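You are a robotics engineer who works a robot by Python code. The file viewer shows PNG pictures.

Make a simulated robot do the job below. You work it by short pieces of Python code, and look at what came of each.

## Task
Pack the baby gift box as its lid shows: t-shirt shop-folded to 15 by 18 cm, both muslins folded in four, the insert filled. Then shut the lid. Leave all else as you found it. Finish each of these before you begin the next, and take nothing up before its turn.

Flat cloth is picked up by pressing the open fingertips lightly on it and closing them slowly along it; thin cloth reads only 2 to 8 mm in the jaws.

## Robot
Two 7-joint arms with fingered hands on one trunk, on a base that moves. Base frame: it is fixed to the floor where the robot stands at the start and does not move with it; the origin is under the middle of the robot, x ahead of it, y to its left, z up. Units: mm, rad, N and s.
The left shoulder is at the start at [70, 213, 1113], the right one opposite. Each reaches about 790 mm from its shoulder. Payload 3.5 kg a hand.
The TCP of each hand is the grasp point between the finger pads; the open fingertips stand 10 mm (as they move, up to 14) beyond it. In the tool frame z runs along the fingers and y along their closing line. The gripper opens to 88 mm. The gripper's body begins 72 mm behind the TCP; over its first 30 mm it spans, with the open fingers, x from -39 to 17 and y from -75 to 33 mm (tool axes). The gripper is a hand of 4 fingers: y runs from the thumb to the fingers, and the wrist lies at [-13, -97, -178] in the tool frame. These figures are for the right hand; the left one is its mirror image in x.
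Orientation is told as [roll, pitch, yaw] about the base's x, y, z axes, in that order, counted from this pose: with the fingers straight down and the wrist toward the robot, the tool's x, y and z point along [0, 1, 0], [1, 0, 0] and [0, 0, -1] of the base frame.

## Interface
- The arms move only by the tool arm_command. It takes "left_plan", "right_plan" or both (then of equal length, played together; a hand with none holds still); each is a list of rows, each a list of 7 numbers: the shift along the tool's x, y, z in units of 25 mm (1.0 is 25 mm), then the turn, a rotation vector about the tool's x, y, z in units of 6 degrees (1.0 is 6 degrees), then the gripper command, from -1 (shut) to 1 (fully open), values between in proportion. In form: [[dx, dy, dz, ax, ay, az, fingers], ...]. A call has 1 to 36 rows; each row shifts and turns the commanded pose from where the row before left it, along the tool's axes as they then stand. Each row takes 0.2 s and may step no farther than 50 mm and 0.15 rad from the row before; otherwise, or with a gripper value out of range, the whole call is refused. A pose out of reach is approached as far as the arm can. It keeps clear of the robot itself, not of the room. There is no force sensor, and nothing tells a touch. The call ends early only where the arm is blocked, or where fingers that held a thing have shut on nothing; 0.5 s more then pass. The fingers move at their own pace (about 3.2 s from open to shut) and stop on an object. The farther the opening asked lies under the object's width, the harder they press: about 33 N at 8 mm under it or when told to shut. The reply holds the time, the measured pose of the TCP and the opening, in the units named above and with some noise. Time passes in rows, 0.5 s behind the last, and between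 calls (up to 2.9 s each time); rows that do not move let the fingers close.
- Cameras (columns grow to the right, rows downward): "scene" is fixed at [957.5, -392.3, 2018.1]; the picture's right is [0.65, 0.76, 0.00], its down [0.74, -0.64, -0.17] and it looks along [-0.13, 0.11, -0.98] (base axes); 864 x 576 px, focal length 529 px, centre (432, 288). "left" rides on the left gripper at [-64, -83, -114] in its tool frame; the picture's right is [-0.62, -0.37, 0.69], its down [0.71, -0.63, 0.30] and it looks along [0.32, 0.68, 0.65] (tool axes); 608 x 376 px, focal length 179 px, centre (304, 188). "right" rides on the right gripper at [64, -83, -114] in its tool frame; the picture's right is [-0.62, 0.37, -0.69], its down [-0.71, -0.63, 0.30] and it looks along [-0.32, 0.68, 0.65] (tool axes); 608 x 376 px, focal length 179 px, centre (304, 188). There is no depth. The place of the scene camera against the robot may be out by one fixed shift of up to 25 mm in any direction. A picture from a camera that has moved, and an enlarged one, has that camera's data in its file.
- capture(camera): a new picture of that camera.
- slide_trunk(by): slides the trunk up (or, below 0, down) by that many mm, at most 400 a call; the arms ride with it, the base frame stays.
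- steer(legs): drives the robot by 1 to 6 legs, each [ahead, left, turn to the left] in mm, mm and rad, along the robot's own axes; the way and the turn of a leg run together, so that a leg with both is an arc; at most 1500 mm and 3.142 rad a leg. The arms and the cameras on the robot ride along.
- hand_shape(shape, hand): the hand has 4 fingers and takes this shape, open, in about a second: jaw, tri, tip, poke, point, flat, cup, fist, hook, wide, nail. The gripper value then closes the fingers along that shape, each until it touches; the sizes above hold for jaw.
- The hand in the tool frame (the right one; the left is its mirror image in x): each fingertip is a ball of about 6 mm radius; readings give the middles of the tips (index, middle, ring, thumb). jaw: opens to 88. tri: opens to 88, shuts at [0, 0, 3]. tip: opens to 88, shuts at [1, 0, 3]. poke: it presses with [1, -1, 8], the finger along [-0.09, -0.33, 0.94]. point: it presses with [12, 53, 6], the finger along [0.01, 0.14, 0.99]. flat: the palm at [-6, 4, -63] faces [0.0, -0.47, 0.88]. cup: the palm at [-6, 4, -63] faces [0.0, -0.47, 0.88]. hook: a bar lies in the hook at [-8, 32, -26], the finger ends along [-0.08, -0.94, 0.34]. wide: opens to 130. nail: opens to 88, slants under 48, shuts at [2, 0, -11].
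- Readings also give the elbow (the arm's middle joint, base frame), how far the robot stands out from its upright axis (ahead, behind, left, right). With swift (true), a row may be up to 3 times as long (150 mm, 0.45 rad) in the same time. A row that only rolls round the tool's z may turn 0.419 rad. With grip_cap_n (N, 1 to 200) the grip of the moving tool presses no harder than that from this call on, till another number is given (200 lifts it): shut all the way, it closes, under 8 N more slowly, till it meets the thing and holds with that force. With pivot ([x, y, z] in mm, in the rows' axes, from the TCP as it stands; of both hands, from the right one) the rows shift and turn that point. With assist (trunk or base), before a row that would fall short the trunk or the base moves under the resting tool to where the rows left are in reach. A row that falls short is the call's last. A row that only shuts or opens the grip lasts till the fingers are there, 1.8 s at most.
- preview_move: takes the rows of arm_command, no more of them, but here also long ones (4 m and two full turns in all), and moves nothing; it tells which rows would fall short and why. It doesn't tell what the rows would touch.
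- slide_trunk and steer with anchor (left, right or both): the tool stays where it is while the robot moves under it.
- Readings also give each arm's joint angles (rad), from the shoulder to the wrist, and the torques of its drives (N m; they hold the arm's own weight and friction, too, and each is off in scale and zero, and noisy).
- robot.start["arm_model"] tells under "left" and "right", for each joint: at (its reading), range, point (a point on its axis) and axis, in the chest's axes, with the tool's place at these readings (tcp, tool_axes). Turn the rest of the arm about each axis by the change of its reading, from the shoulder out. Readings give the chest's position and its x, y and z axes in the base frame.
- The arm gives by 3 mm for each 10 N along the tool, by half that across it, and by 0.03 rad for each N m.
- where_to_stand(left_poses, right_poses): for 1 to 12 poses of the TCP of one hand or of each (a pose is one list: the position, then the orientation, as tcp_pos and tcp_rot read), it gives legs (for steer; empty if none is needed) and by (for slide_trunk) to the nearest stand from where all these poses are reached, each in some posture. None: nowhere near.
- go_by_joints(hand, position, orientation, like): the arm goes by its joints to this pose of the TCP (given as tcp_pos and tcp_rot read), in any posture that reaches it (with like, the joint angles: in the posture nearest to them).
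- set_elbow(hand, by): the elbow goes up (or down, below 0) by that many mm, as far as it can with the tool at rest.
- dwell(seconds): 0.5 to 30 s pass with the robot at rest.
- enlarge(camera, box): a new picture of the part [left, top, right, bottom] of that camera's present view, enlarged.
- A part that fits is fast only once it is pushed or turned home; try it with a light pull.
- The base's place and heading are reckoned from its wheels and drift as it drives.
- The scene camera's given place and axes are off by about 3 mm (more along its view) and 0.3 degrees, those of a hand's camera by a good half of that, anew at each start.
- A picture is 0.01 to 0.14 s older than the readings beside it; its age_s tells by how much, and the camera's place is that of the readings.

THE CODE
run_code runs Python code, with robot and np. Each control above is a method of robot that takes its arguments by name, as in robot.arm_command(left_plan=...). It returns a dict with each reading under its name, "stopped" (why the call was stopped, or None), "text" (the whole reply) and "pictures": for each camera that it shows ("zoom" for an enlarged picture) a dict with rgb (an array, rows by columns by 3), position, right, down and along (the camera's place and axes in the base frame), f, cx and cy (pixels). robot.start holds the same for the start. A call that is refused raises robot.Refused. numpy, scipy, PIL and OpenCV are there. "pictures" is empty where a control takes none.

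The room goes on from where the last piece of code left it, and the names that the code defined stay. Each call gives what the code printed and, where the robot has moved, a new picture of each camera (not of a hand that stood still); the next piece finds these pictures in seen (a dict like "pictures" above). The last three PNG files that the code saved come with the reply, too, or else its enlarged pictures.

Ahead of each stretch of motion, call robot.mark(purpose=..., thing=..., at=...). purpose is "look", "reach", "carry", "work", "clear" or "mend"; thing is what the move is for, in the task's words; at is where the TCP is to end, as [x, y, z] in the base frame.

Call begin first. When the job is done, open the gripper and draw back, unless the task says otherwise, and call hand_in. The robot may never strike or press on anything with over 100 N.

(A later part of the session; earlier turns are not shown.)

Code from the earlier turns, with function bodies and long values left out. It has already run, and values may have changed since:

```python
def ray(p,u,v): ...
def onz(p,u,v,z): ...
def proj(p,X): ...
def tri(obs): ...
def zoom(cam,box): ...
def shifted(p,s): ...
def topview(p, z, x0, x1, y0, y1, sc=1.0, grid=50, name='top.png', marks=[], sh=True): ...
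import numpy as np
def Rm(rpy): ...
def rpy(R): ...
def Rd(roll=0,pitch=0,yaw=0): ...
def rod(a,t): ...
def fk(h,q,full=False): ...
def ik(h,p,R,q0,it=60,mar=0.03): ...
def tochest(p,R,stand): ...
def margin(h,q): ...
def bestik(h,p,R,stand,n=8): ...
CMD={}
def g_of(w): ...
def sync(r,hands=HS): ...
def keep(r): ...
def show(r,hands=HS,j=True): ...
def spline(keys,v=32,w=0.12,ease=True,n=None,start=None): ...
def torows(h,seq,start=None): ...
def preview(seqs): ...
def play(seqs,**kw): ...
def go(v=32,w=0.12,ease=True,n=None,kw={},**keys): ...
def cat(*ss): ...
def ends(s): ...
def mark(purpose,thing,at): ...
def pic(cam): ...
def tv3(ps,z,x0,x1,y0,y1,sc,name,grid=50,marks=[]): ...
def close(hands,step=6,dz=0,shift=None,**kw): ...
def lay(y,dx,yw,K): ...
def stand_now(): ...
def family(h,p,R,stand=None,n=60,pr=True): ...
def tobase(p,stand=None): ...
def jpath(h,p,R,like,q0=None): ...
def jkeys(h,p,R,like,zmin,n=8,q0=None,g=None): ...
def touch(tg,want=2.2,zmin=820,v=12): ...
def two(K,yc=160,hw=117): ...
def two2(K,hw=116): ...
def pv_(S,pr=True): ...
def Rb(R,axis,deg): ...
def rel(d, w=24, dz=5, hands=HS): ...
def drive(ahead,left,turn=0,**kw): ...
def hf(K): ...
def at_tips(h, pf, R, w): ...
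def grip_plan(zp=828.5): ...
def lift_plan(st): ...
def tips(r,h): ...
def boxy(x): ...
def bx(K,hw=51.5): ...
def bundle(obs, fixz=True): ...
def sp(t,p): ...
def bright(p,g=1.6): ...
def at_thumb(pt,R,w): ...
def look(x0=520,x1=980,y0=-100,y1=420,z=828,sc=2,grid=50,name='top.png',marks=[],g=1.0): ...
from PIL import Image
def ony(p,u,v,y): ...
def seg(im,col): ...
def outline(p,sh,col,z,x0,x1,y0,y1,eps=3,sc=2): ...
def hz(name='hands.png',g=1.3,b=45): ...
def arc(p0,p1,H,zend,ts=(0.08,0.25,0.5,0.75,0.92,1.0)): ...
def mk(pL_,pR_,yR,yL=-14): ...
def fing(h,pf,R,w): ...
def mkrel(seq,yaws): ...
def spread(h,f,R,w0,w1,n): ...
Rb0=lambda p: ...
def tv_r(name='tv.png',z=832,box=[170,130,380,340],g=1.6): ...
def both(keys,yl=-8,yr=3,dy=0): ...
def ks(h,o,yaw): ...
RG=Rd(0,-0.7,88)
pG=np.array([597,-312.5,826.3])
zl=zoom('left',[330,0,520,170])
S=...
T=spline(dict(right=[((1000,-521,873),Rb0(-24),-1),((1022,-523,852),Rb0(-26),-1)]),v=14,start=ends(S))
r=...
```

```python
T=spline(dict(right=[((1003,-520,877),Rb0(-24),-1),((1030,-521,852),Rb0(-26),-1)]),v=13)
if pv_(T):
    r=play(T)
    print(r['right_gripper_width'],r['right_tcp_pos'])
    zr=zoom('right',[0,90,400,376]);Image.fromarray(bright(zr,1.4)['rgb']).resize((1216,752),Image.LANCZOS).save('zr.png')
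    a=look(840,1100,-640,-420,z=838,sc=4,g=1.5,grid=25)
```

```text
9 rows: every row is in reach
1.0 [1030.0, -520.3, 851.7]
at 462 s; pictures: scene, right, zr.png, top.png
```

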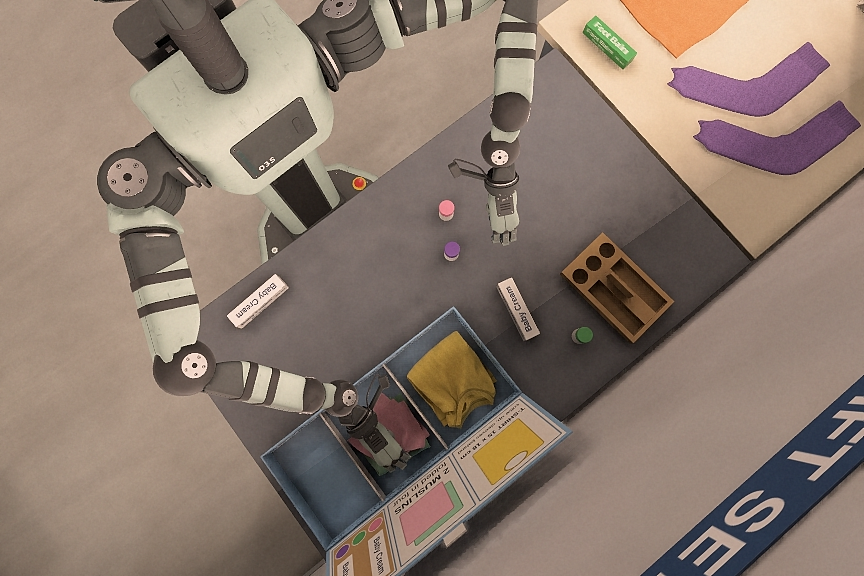

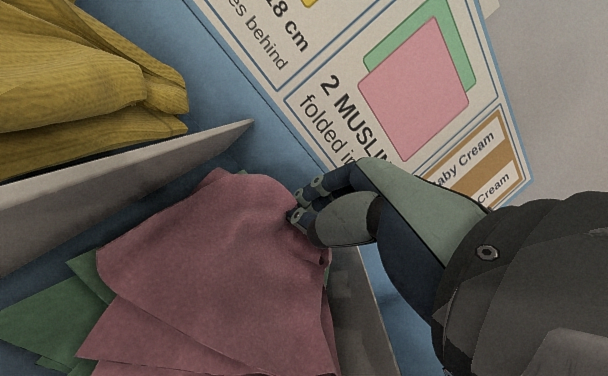

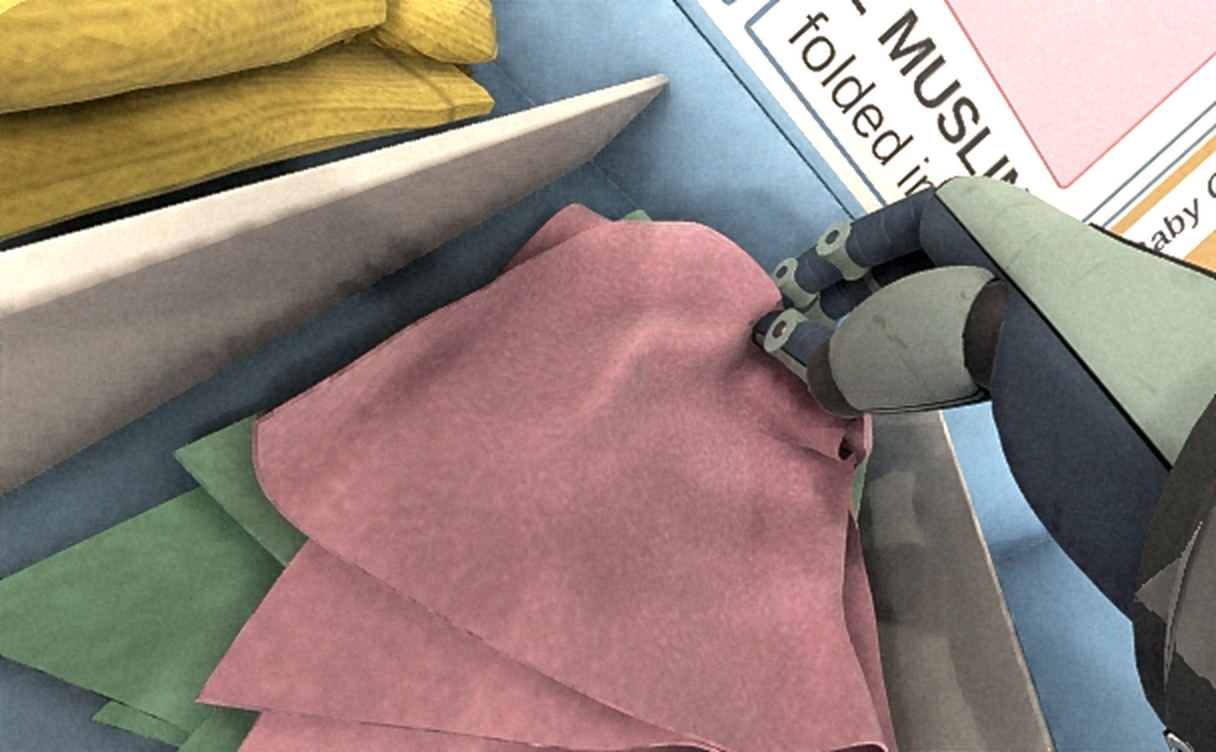

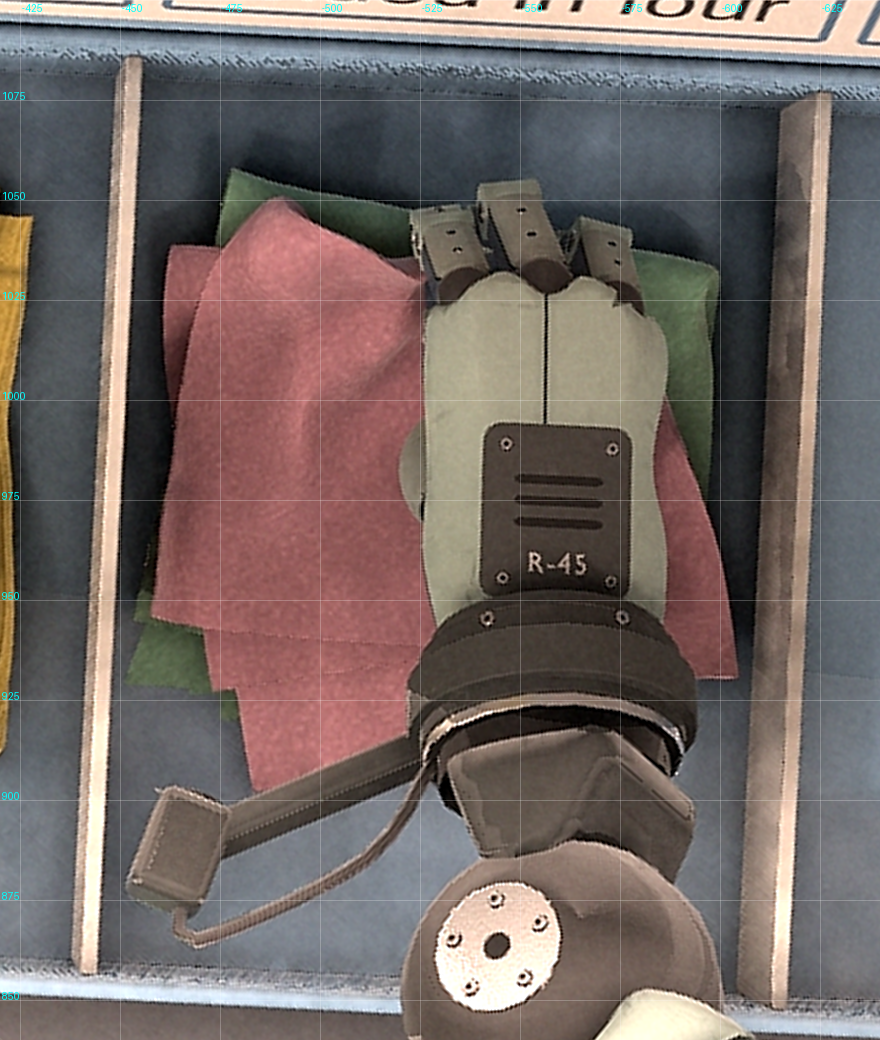

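```python
p0=CMD['right'][0]
S=dict(right=[(p0+[0,0,0],Rb0(-26),g_of(9)),(p0+[1,0,1],Rb0(-25),g_of(16)),(p0+[4,0,3],Rb0(-24),g_of(22)),(p0+[5,0,8],Rb0(-23),g_of(24))])
T=spline(dict(right=[(p0+[-2,0,42],Rb0(-20),g_of(24)),((955,-545,935),Rb0(-6),g_of(20))]),v=26,start=ends(S))
if pv_(cat(S,T)):
    mark('clear','pink muslin',[955,-545,935])
    r=play(cat(S,T))
    zr=zoom('right',[110,110,340,340]);Image.fromarray(bright(zr,1.5)['rgb']).resize((1216,752),Image.LANCZOS).save('zr.png')
    a=look(840,1100,-640,-420,z=838,sc=4,g=1.5,grid=25)
    topview(bright(zr,1.5),836,840,1100,-640,-420,4,25,'tv.png',[],False)
```

```text
11 rows: every row is in reach
at 465 s; pictures: scene, right, zr.png, top.png, tv.png
```

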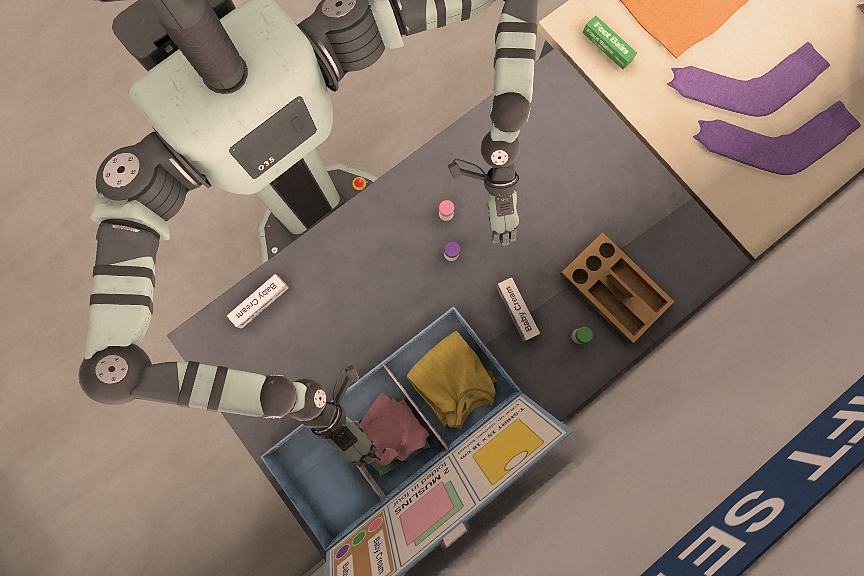

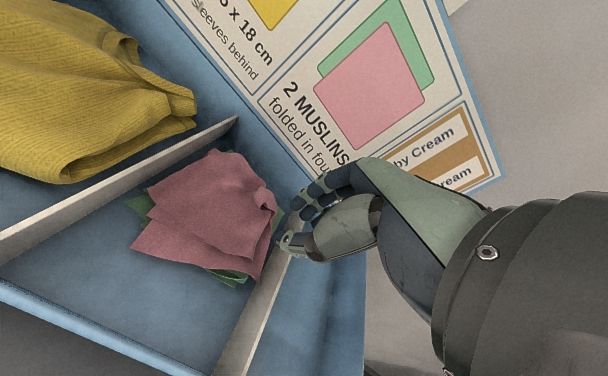

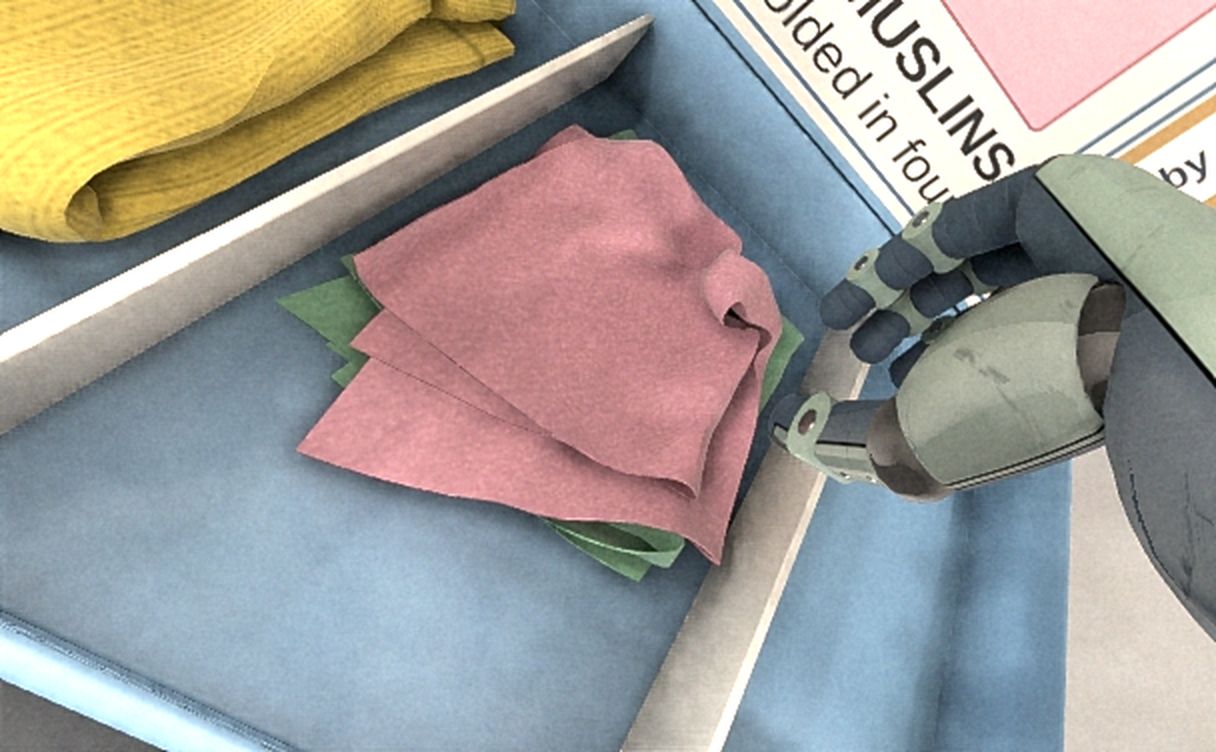

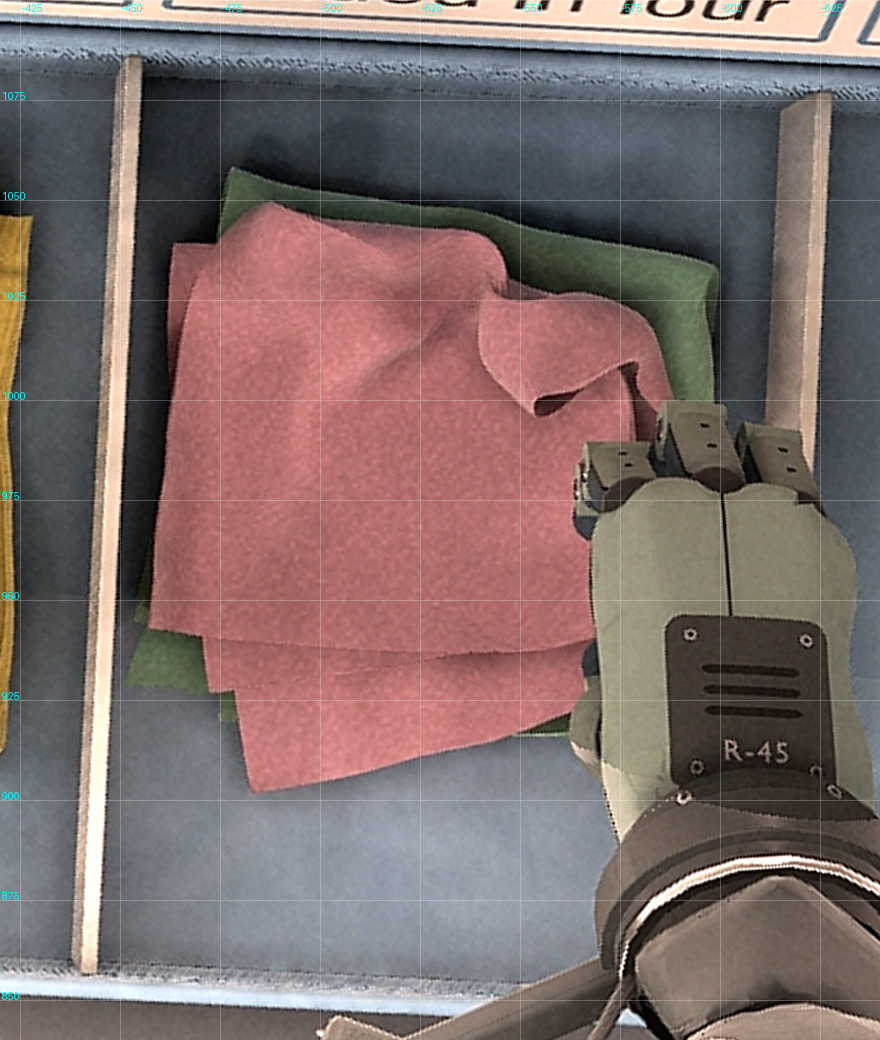

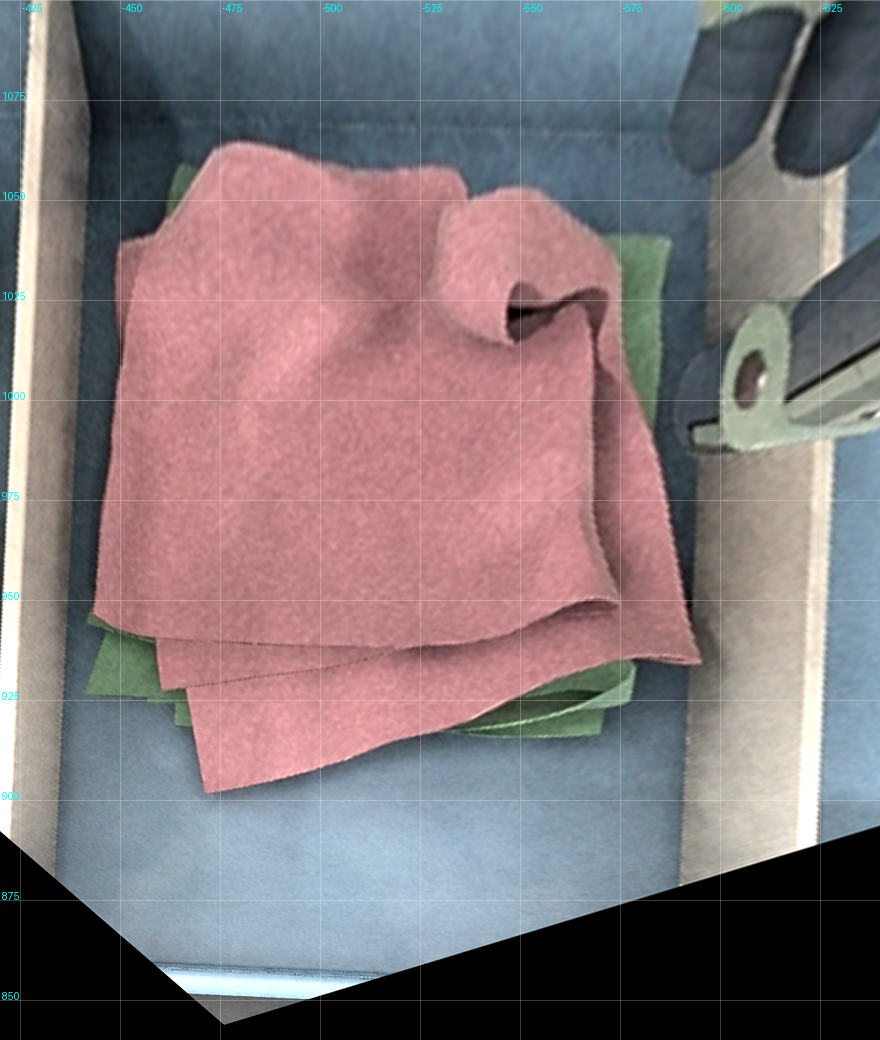

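```python
Rk2=Rd(0,4,-2.6)
q=np.array([968,-525,841.2])
S=spline(dict(right=[((962,-530,885),Rd(0,0,-2.6),g_of(13)),(q+[0,0,9],Rk2,g_of(12)),(q,Rk2,g_of(12))]),v=18)
S['right']+= [(q+np.array([-3.5,0,0])*i,Rk2,g_of(12)) for i in range(1,5)]
if pv_(S):
    mark('work','pink muslin',[940,-525,841])
    r=play(S)
    print(r['right_tcp_pos'],CMD['right'][0],tips(r,'right'))
    tv_r(z=836,box=[150,120,380,350])
    a=look(840,1100,-640,-420,z=838,sc=4,g=1.5,grid=25)
```

```text
11 rows: every row is in reach
[954.2, -524.6, 841.1] [ 954.  -525.   841.2] [[ 966.3 -520.5  836.3]
 [ 965.6 -534.2  838. ]
 [ 965.2 -548.2  840.1]
 [ 941.3 -524.2  838.4]]
at 468 s; pictures: scene, right, tv.png, top.png
```

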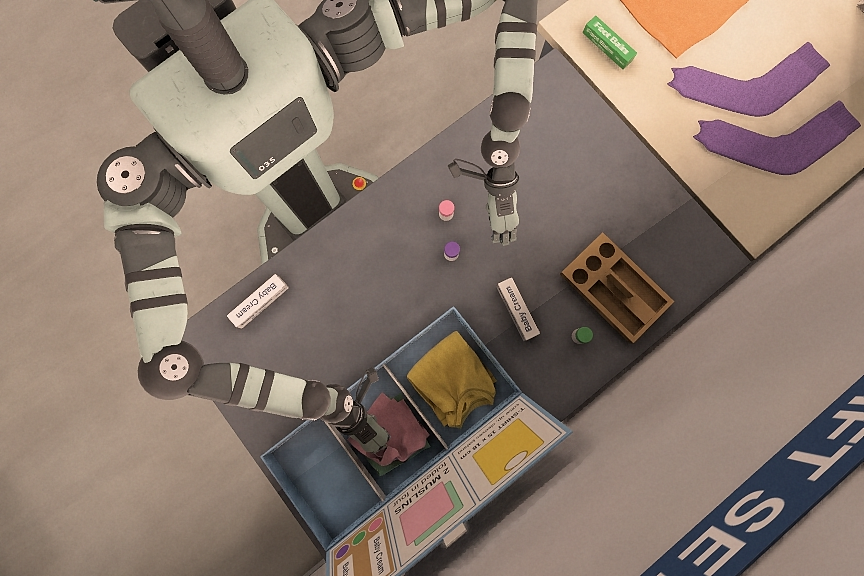

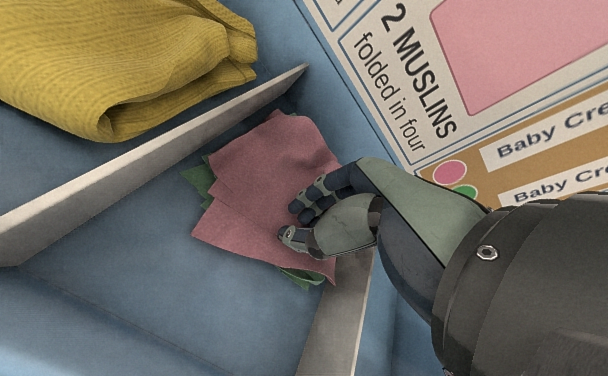

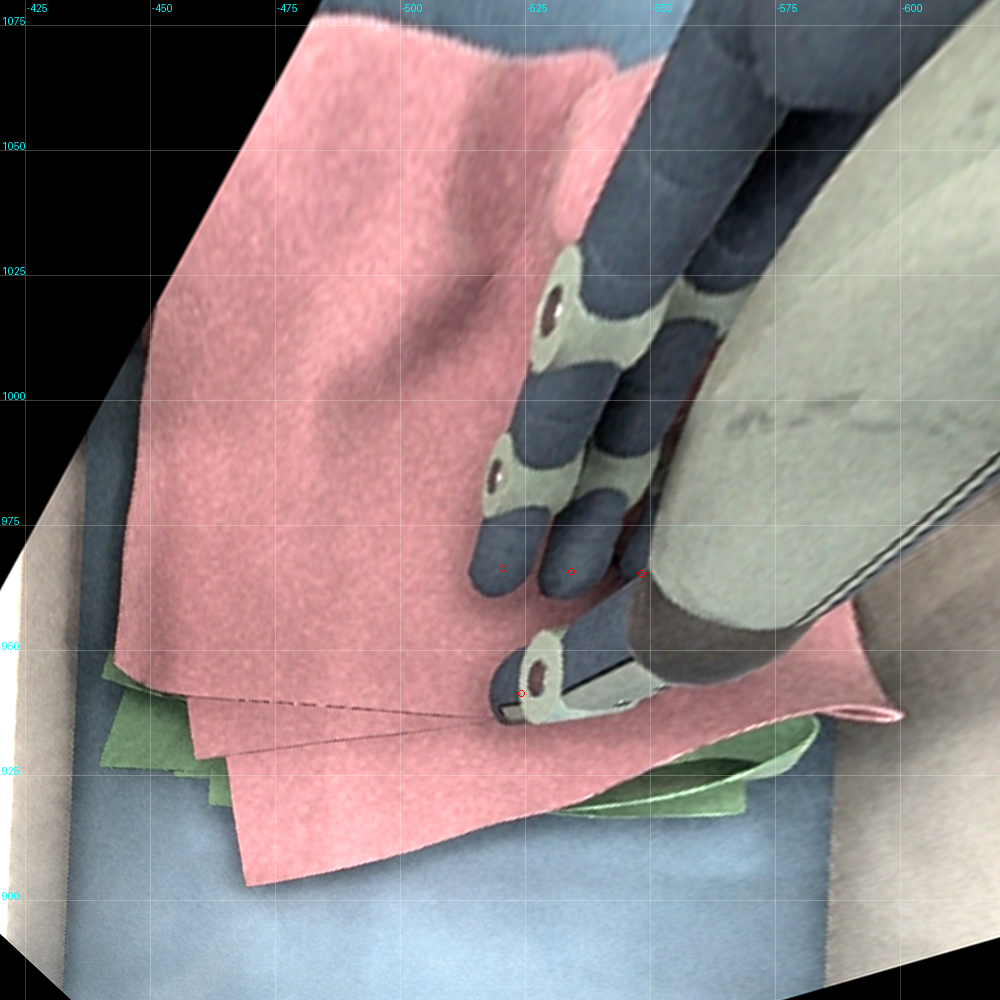

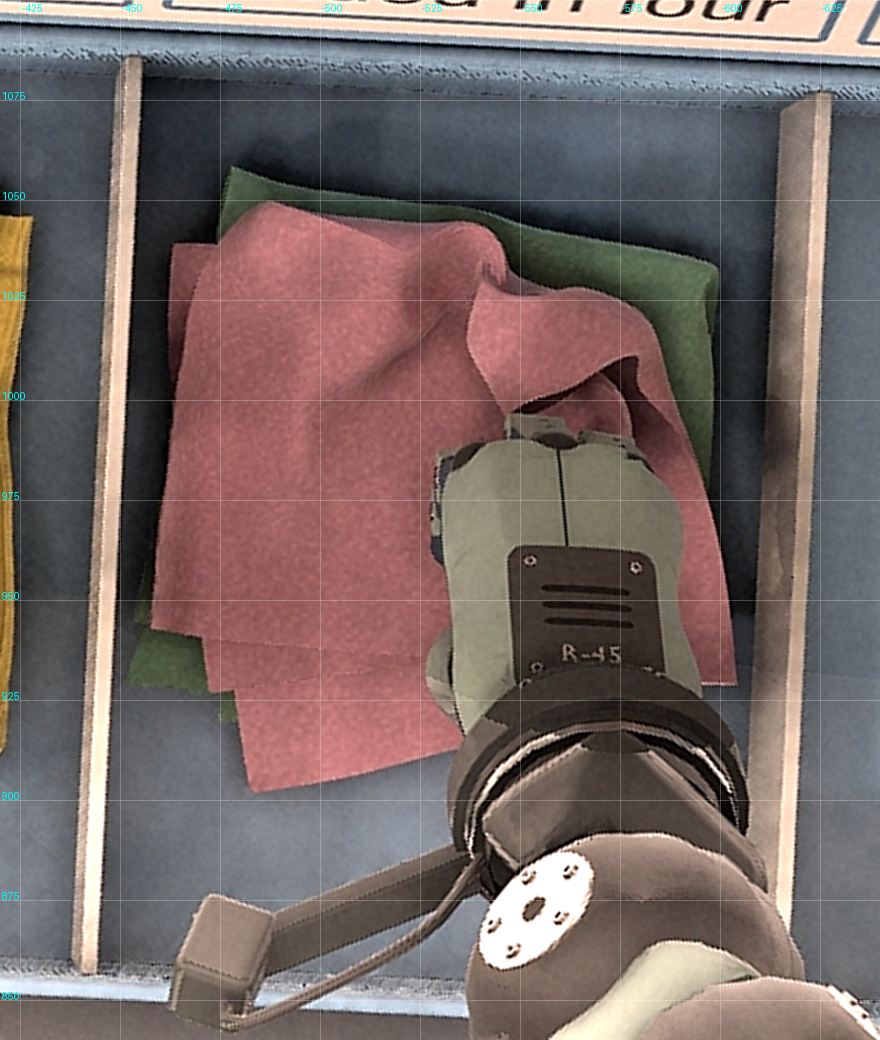

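```python
p1=CMD['right'][0]
r=go(v=4,right=[(p1+[-1,-0.5,-1.8],Rk2,g_of(12)),(p1+[-13,-8,-1.9],Rk2,g_of(12))],n=5)
print(r['right_tcp_pos'],CMD['right'][0],tips(r,'right'))
tv_r(z=836,box=[150,120,380,350])
a=look(840,1100,-640,-420,z=838,sc=4,g=1.5,grid=25)
```

```text
[941.0, -532.5, 839.1] [ 941.  -533.   839.3] [[ 953.4 -526.9  835.5]
 [ 952.4 -542.1  836. ]
 [ 952.  -556.1  838.1]
 [ 928.1 -532.1  836.4]]
at 470 s; pictures: scene, right, tv.png, top.png
```

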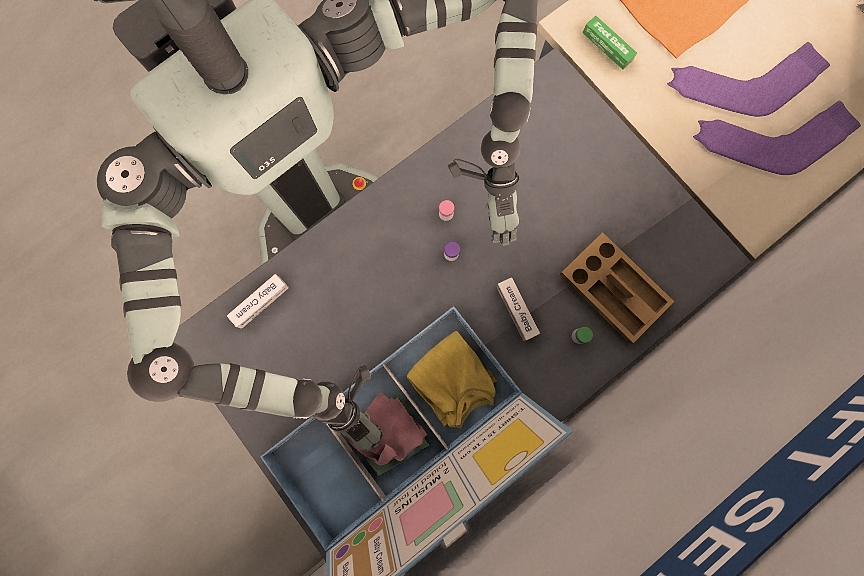

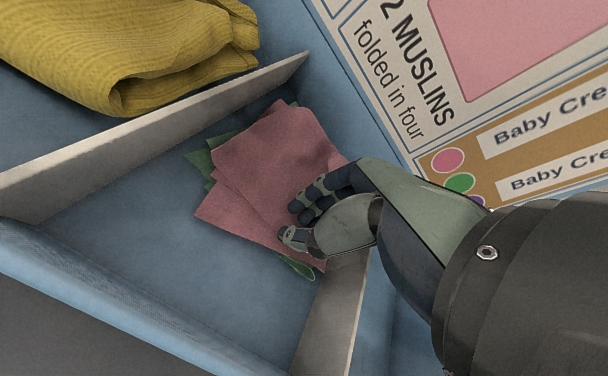

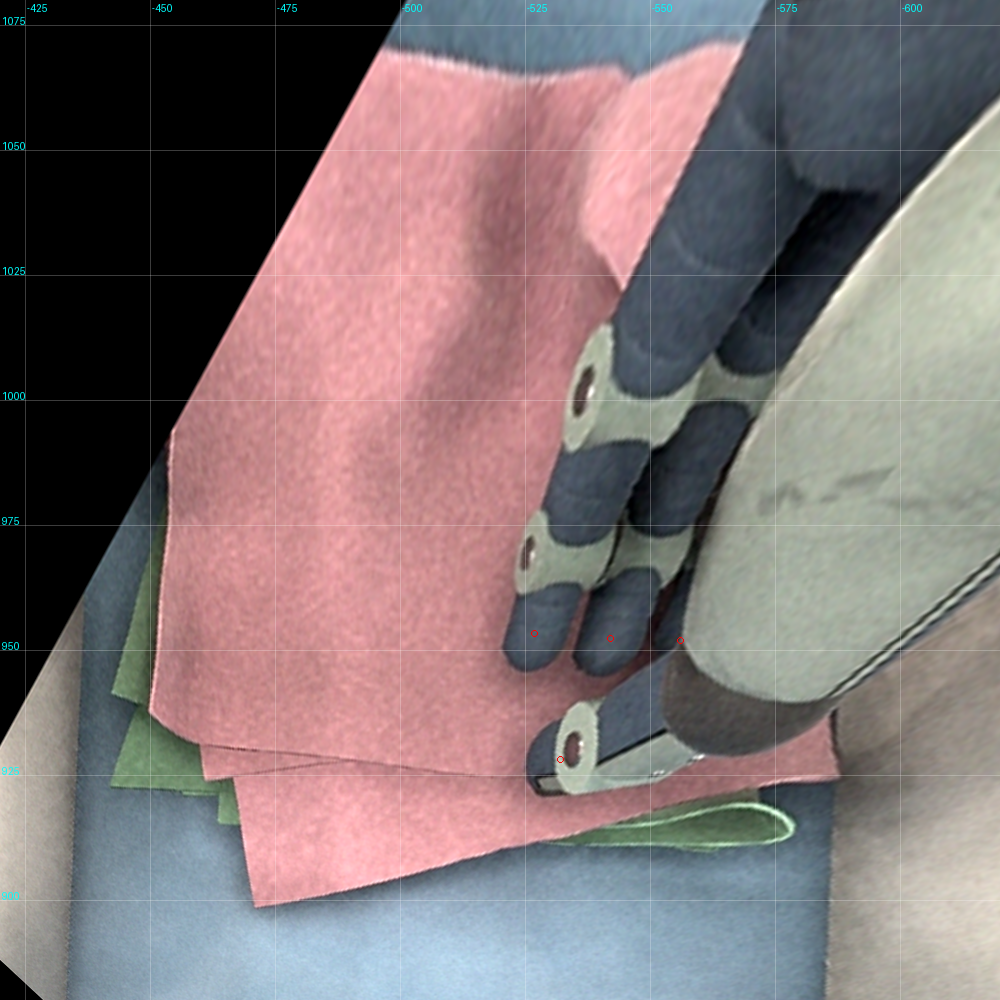

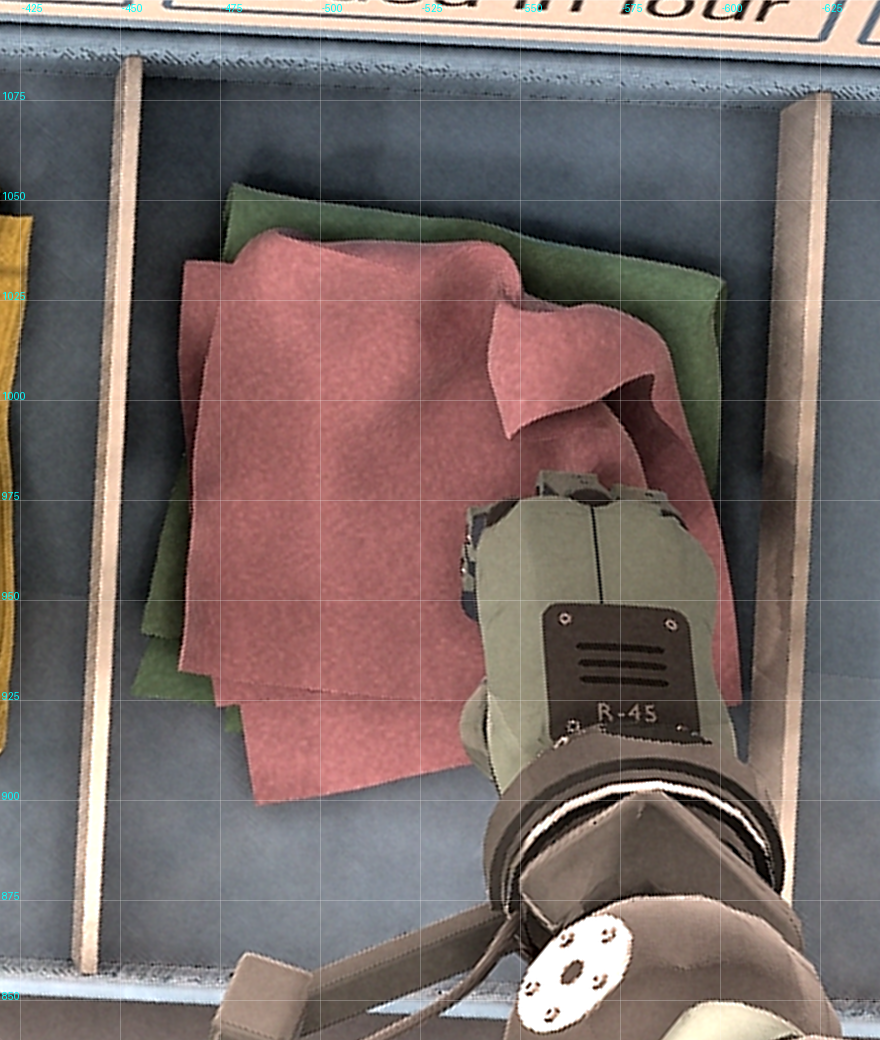

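```python
p1=CMD['right'][0]
r=go(v=4,right=[(p1+[-10,-3,0.5],Rk2,g_of(12))],n=4)
t0=tips(r,'right')[3];print(t0)
th=np.array([t0[0]+12,t0[1]+2,833.0]);Rp=Rd(0,-5,-5)
S=spline(dict(right=[at_thumb(th+[-9,-1,9],Rd(0,0,-3),12),at_thumb(th+[0,0,8],Rp,12),at_thumb(th,Rp,12)]),v=7)
ws=np.linspace(12,88,17)[1:]
T=dict(right=[at_thumb(th,Rd(0,-np.degrees(np.arctan((6.5 if w>30 else 3+w*0.11)/(w+12))),-5),w) for w in ws])
print([ (k[0].round(1)) for k in T['right'][::5]])
if pv_(cat(S,T)):
    mark('work','pink muslin',T['right'][-1][0].round().tolist())
    r=play(cat(S,T))
    print(r['right_tcp_pos'],CMD['right'][0],tips(r,'right'))
    tv_r(z=836,box=[150,120,380,350])
    a=look(840,1100,-640,-420,z=838,sc=4,g=1.5,grid=25)
```

```text
[ 917.6 -535.5  836.5]
[array([ 943.4, -534.7,  837.4]), array([ 955.3, -535.7,  838.2]), array([ 967.3, -536.8,  838.2]), array([ 979.2, -537.8,  838.2])]
21 rows: every row is in reach
[979.1, -537.1, 838.2] [ 979.18 -537.84  838.24] [[1031.3 -536.2  840.4]
 [1027.8 -550.6  837.9]
 [1026.9 -564.   841.6]
 [ 923.9 -531.3  835. ]]
at 476 s; pictures: scene, right, tv.png, top.png
```

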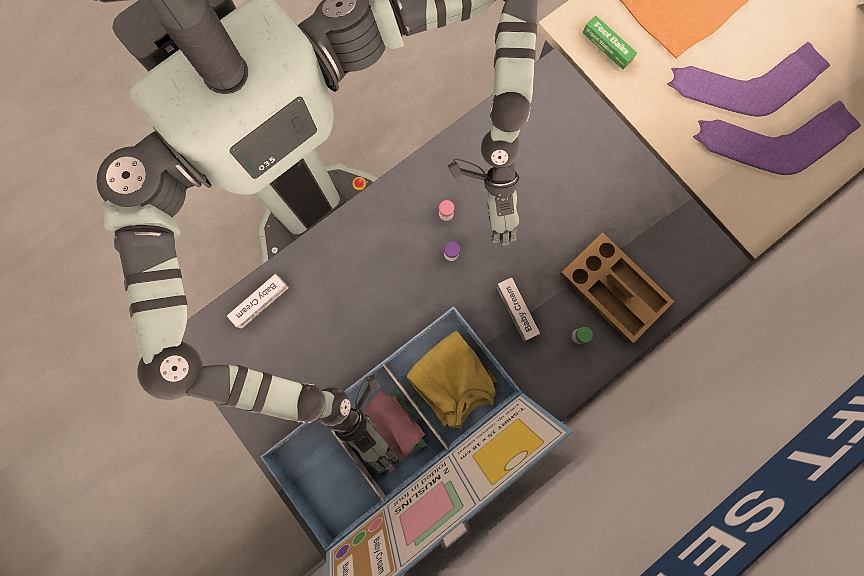

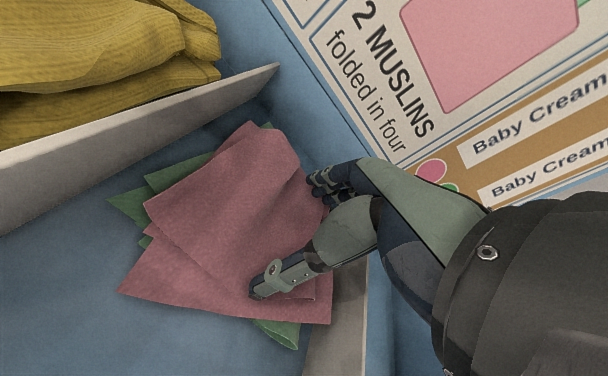

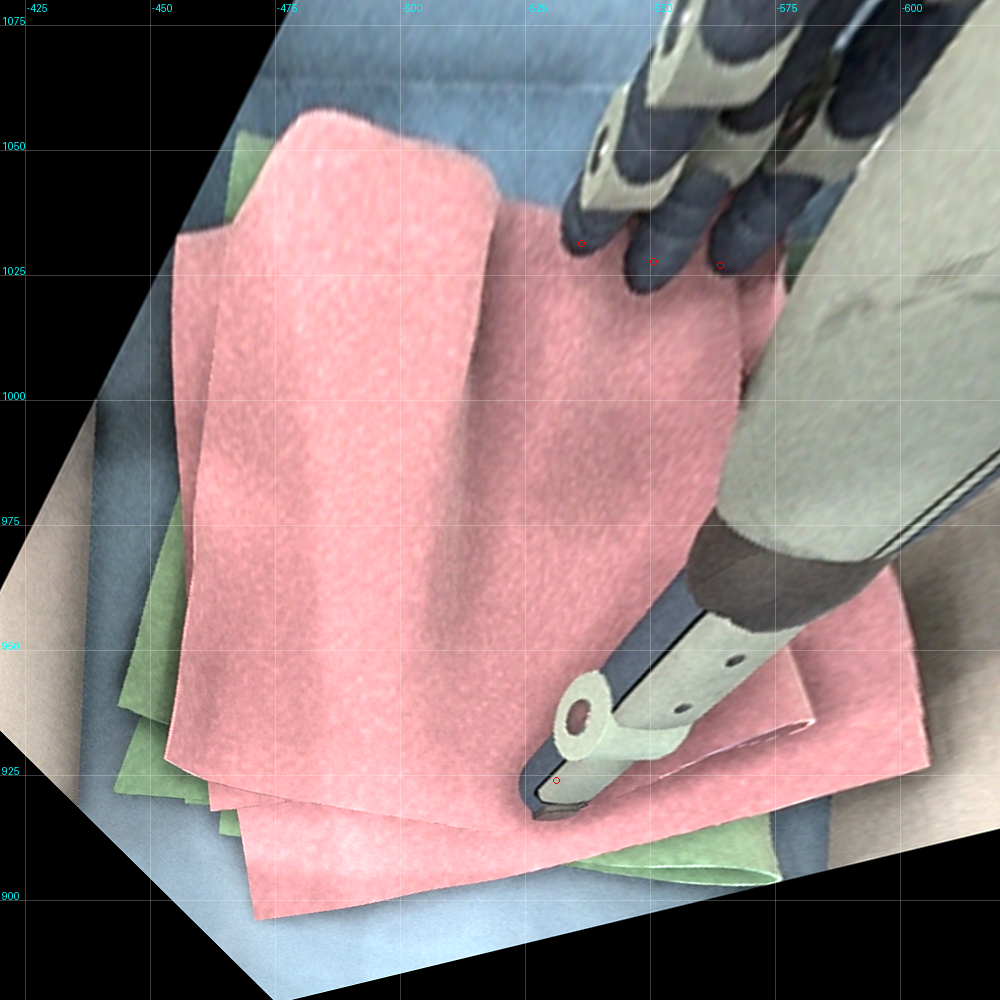

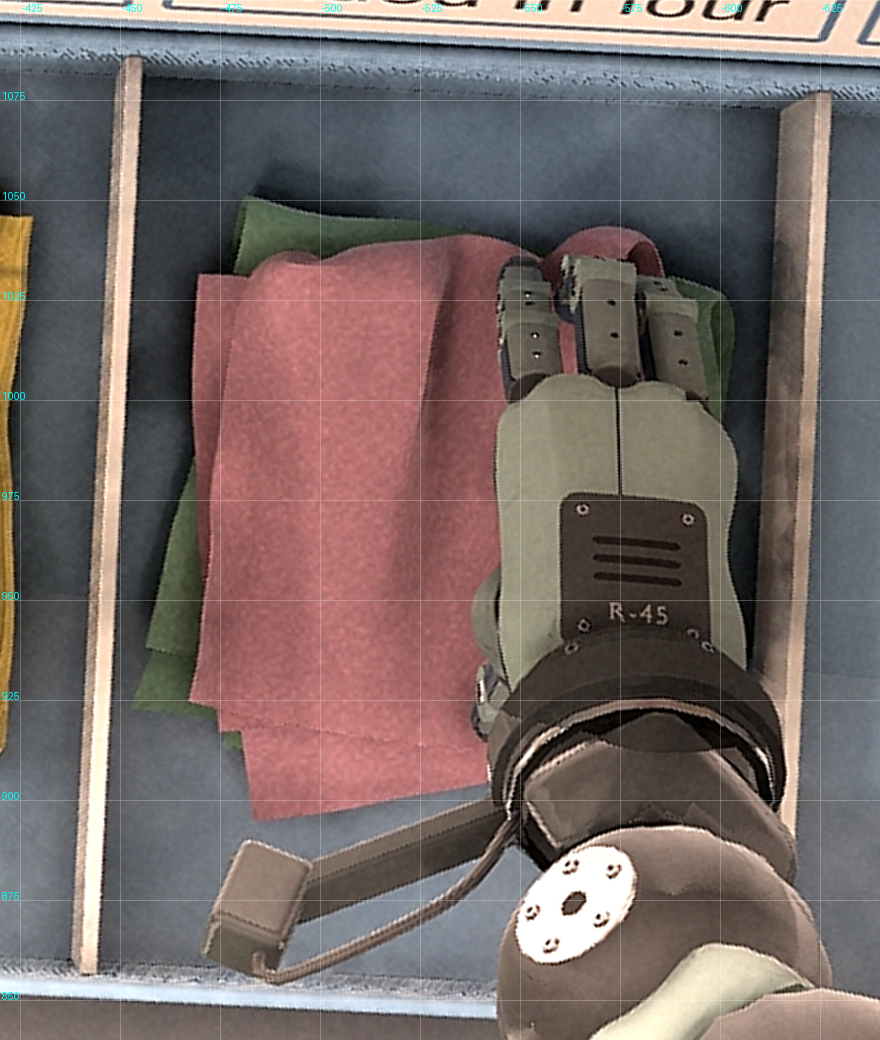

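```python
p0,R0=CMD['right']
S=spline(dict(right=[(p0+[0,0,22],R0,g_of(88)),(p0+[-12,-4,75],Rd(0,-2,0),g_of(80)),((880,-580,955),Rd(0,0,0),g_of(68)),((790,-600,960),Rd(0,0,0),g_of(60))]),v=28)
if pv_(S):
    mark('clear','pink muslin',[790,-600,960])
    r=play(S)
    a=look(840,1100,-640,-420,z=838,sc=4,g=1.5,grid=25)
    zr=zoom('right',[200,60,360,200]);Image.fromarray(bright(zr,1.4)['rgb']).resize((1216,752),Image.LANCZOS).save('zr.png')
```

```text
12 rows: every row is in reach
at 479 s; pictures: scene, right, top.png, zr.png
```

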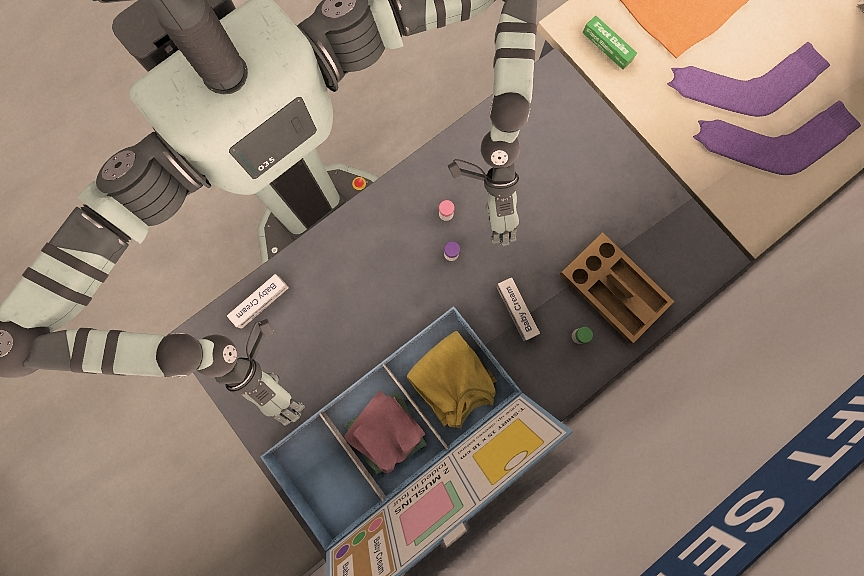

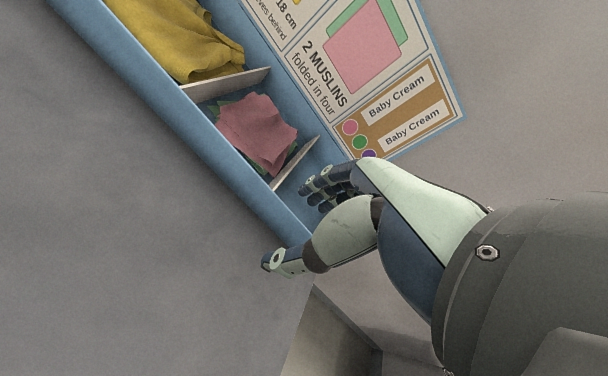

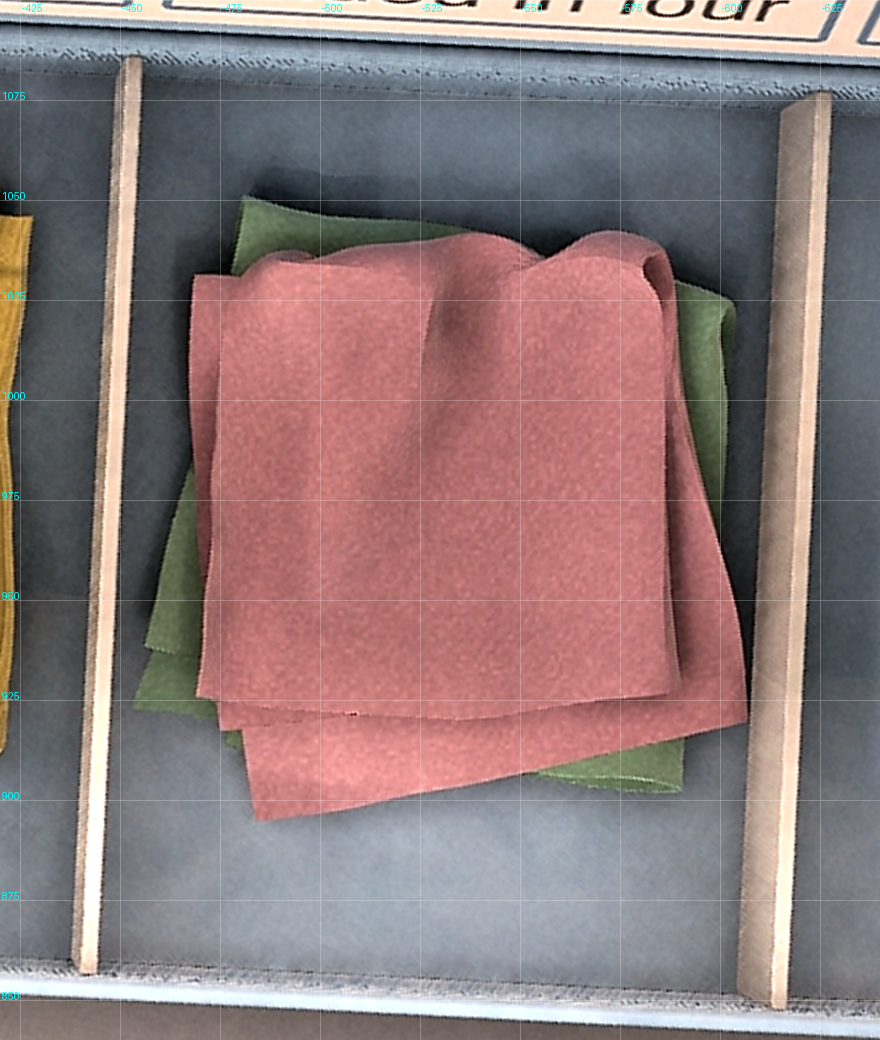

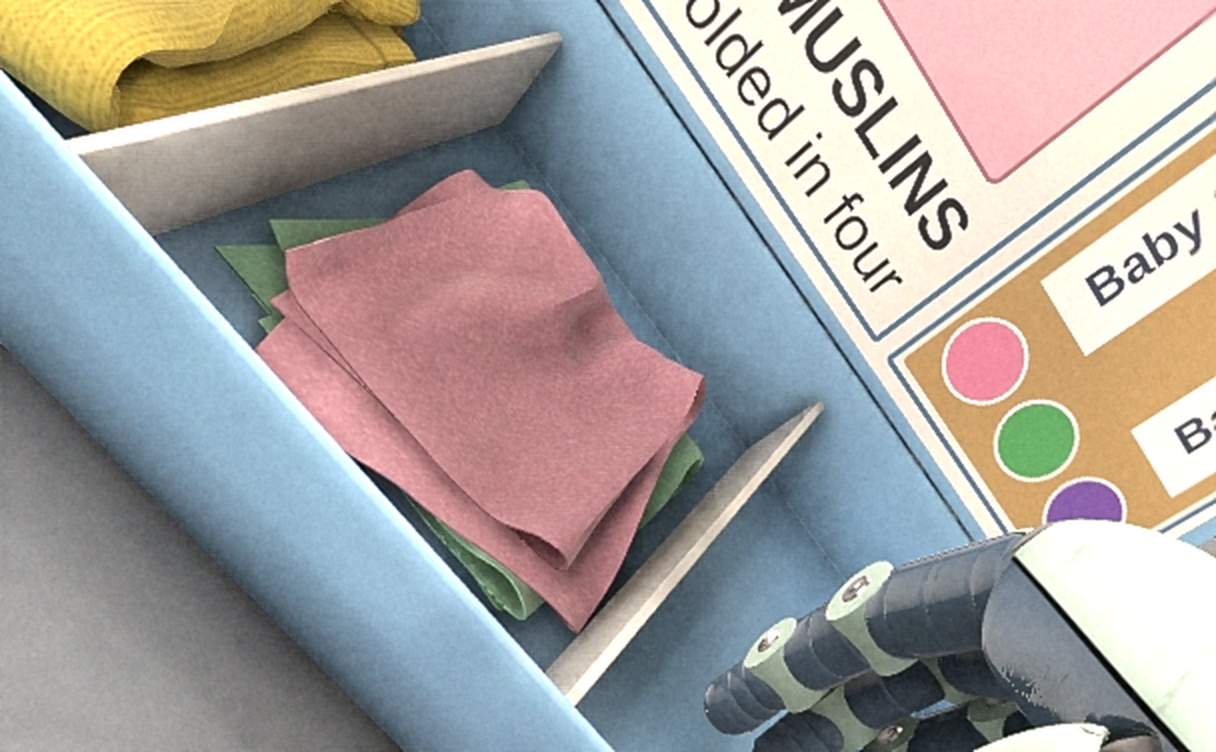

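```python
a1=look(930,1210,-30,170,z=841.5,sc=4.5,g=1.7,grid=25,name='ins.png')
a2=look(870,1140,-180,-30,z=857,sc=4,g=1.3,grid=25,name='cb.png')
z=zoom('scene',[300,440,460,576]);Image.fromarray(bright(z,1.4)['rgb']).save('lid.png')
print(z['rgb'].shape)
```

```text
(576, 864, 3)
at 479 s; pictures: ins.png, cb.png, lid.png
```

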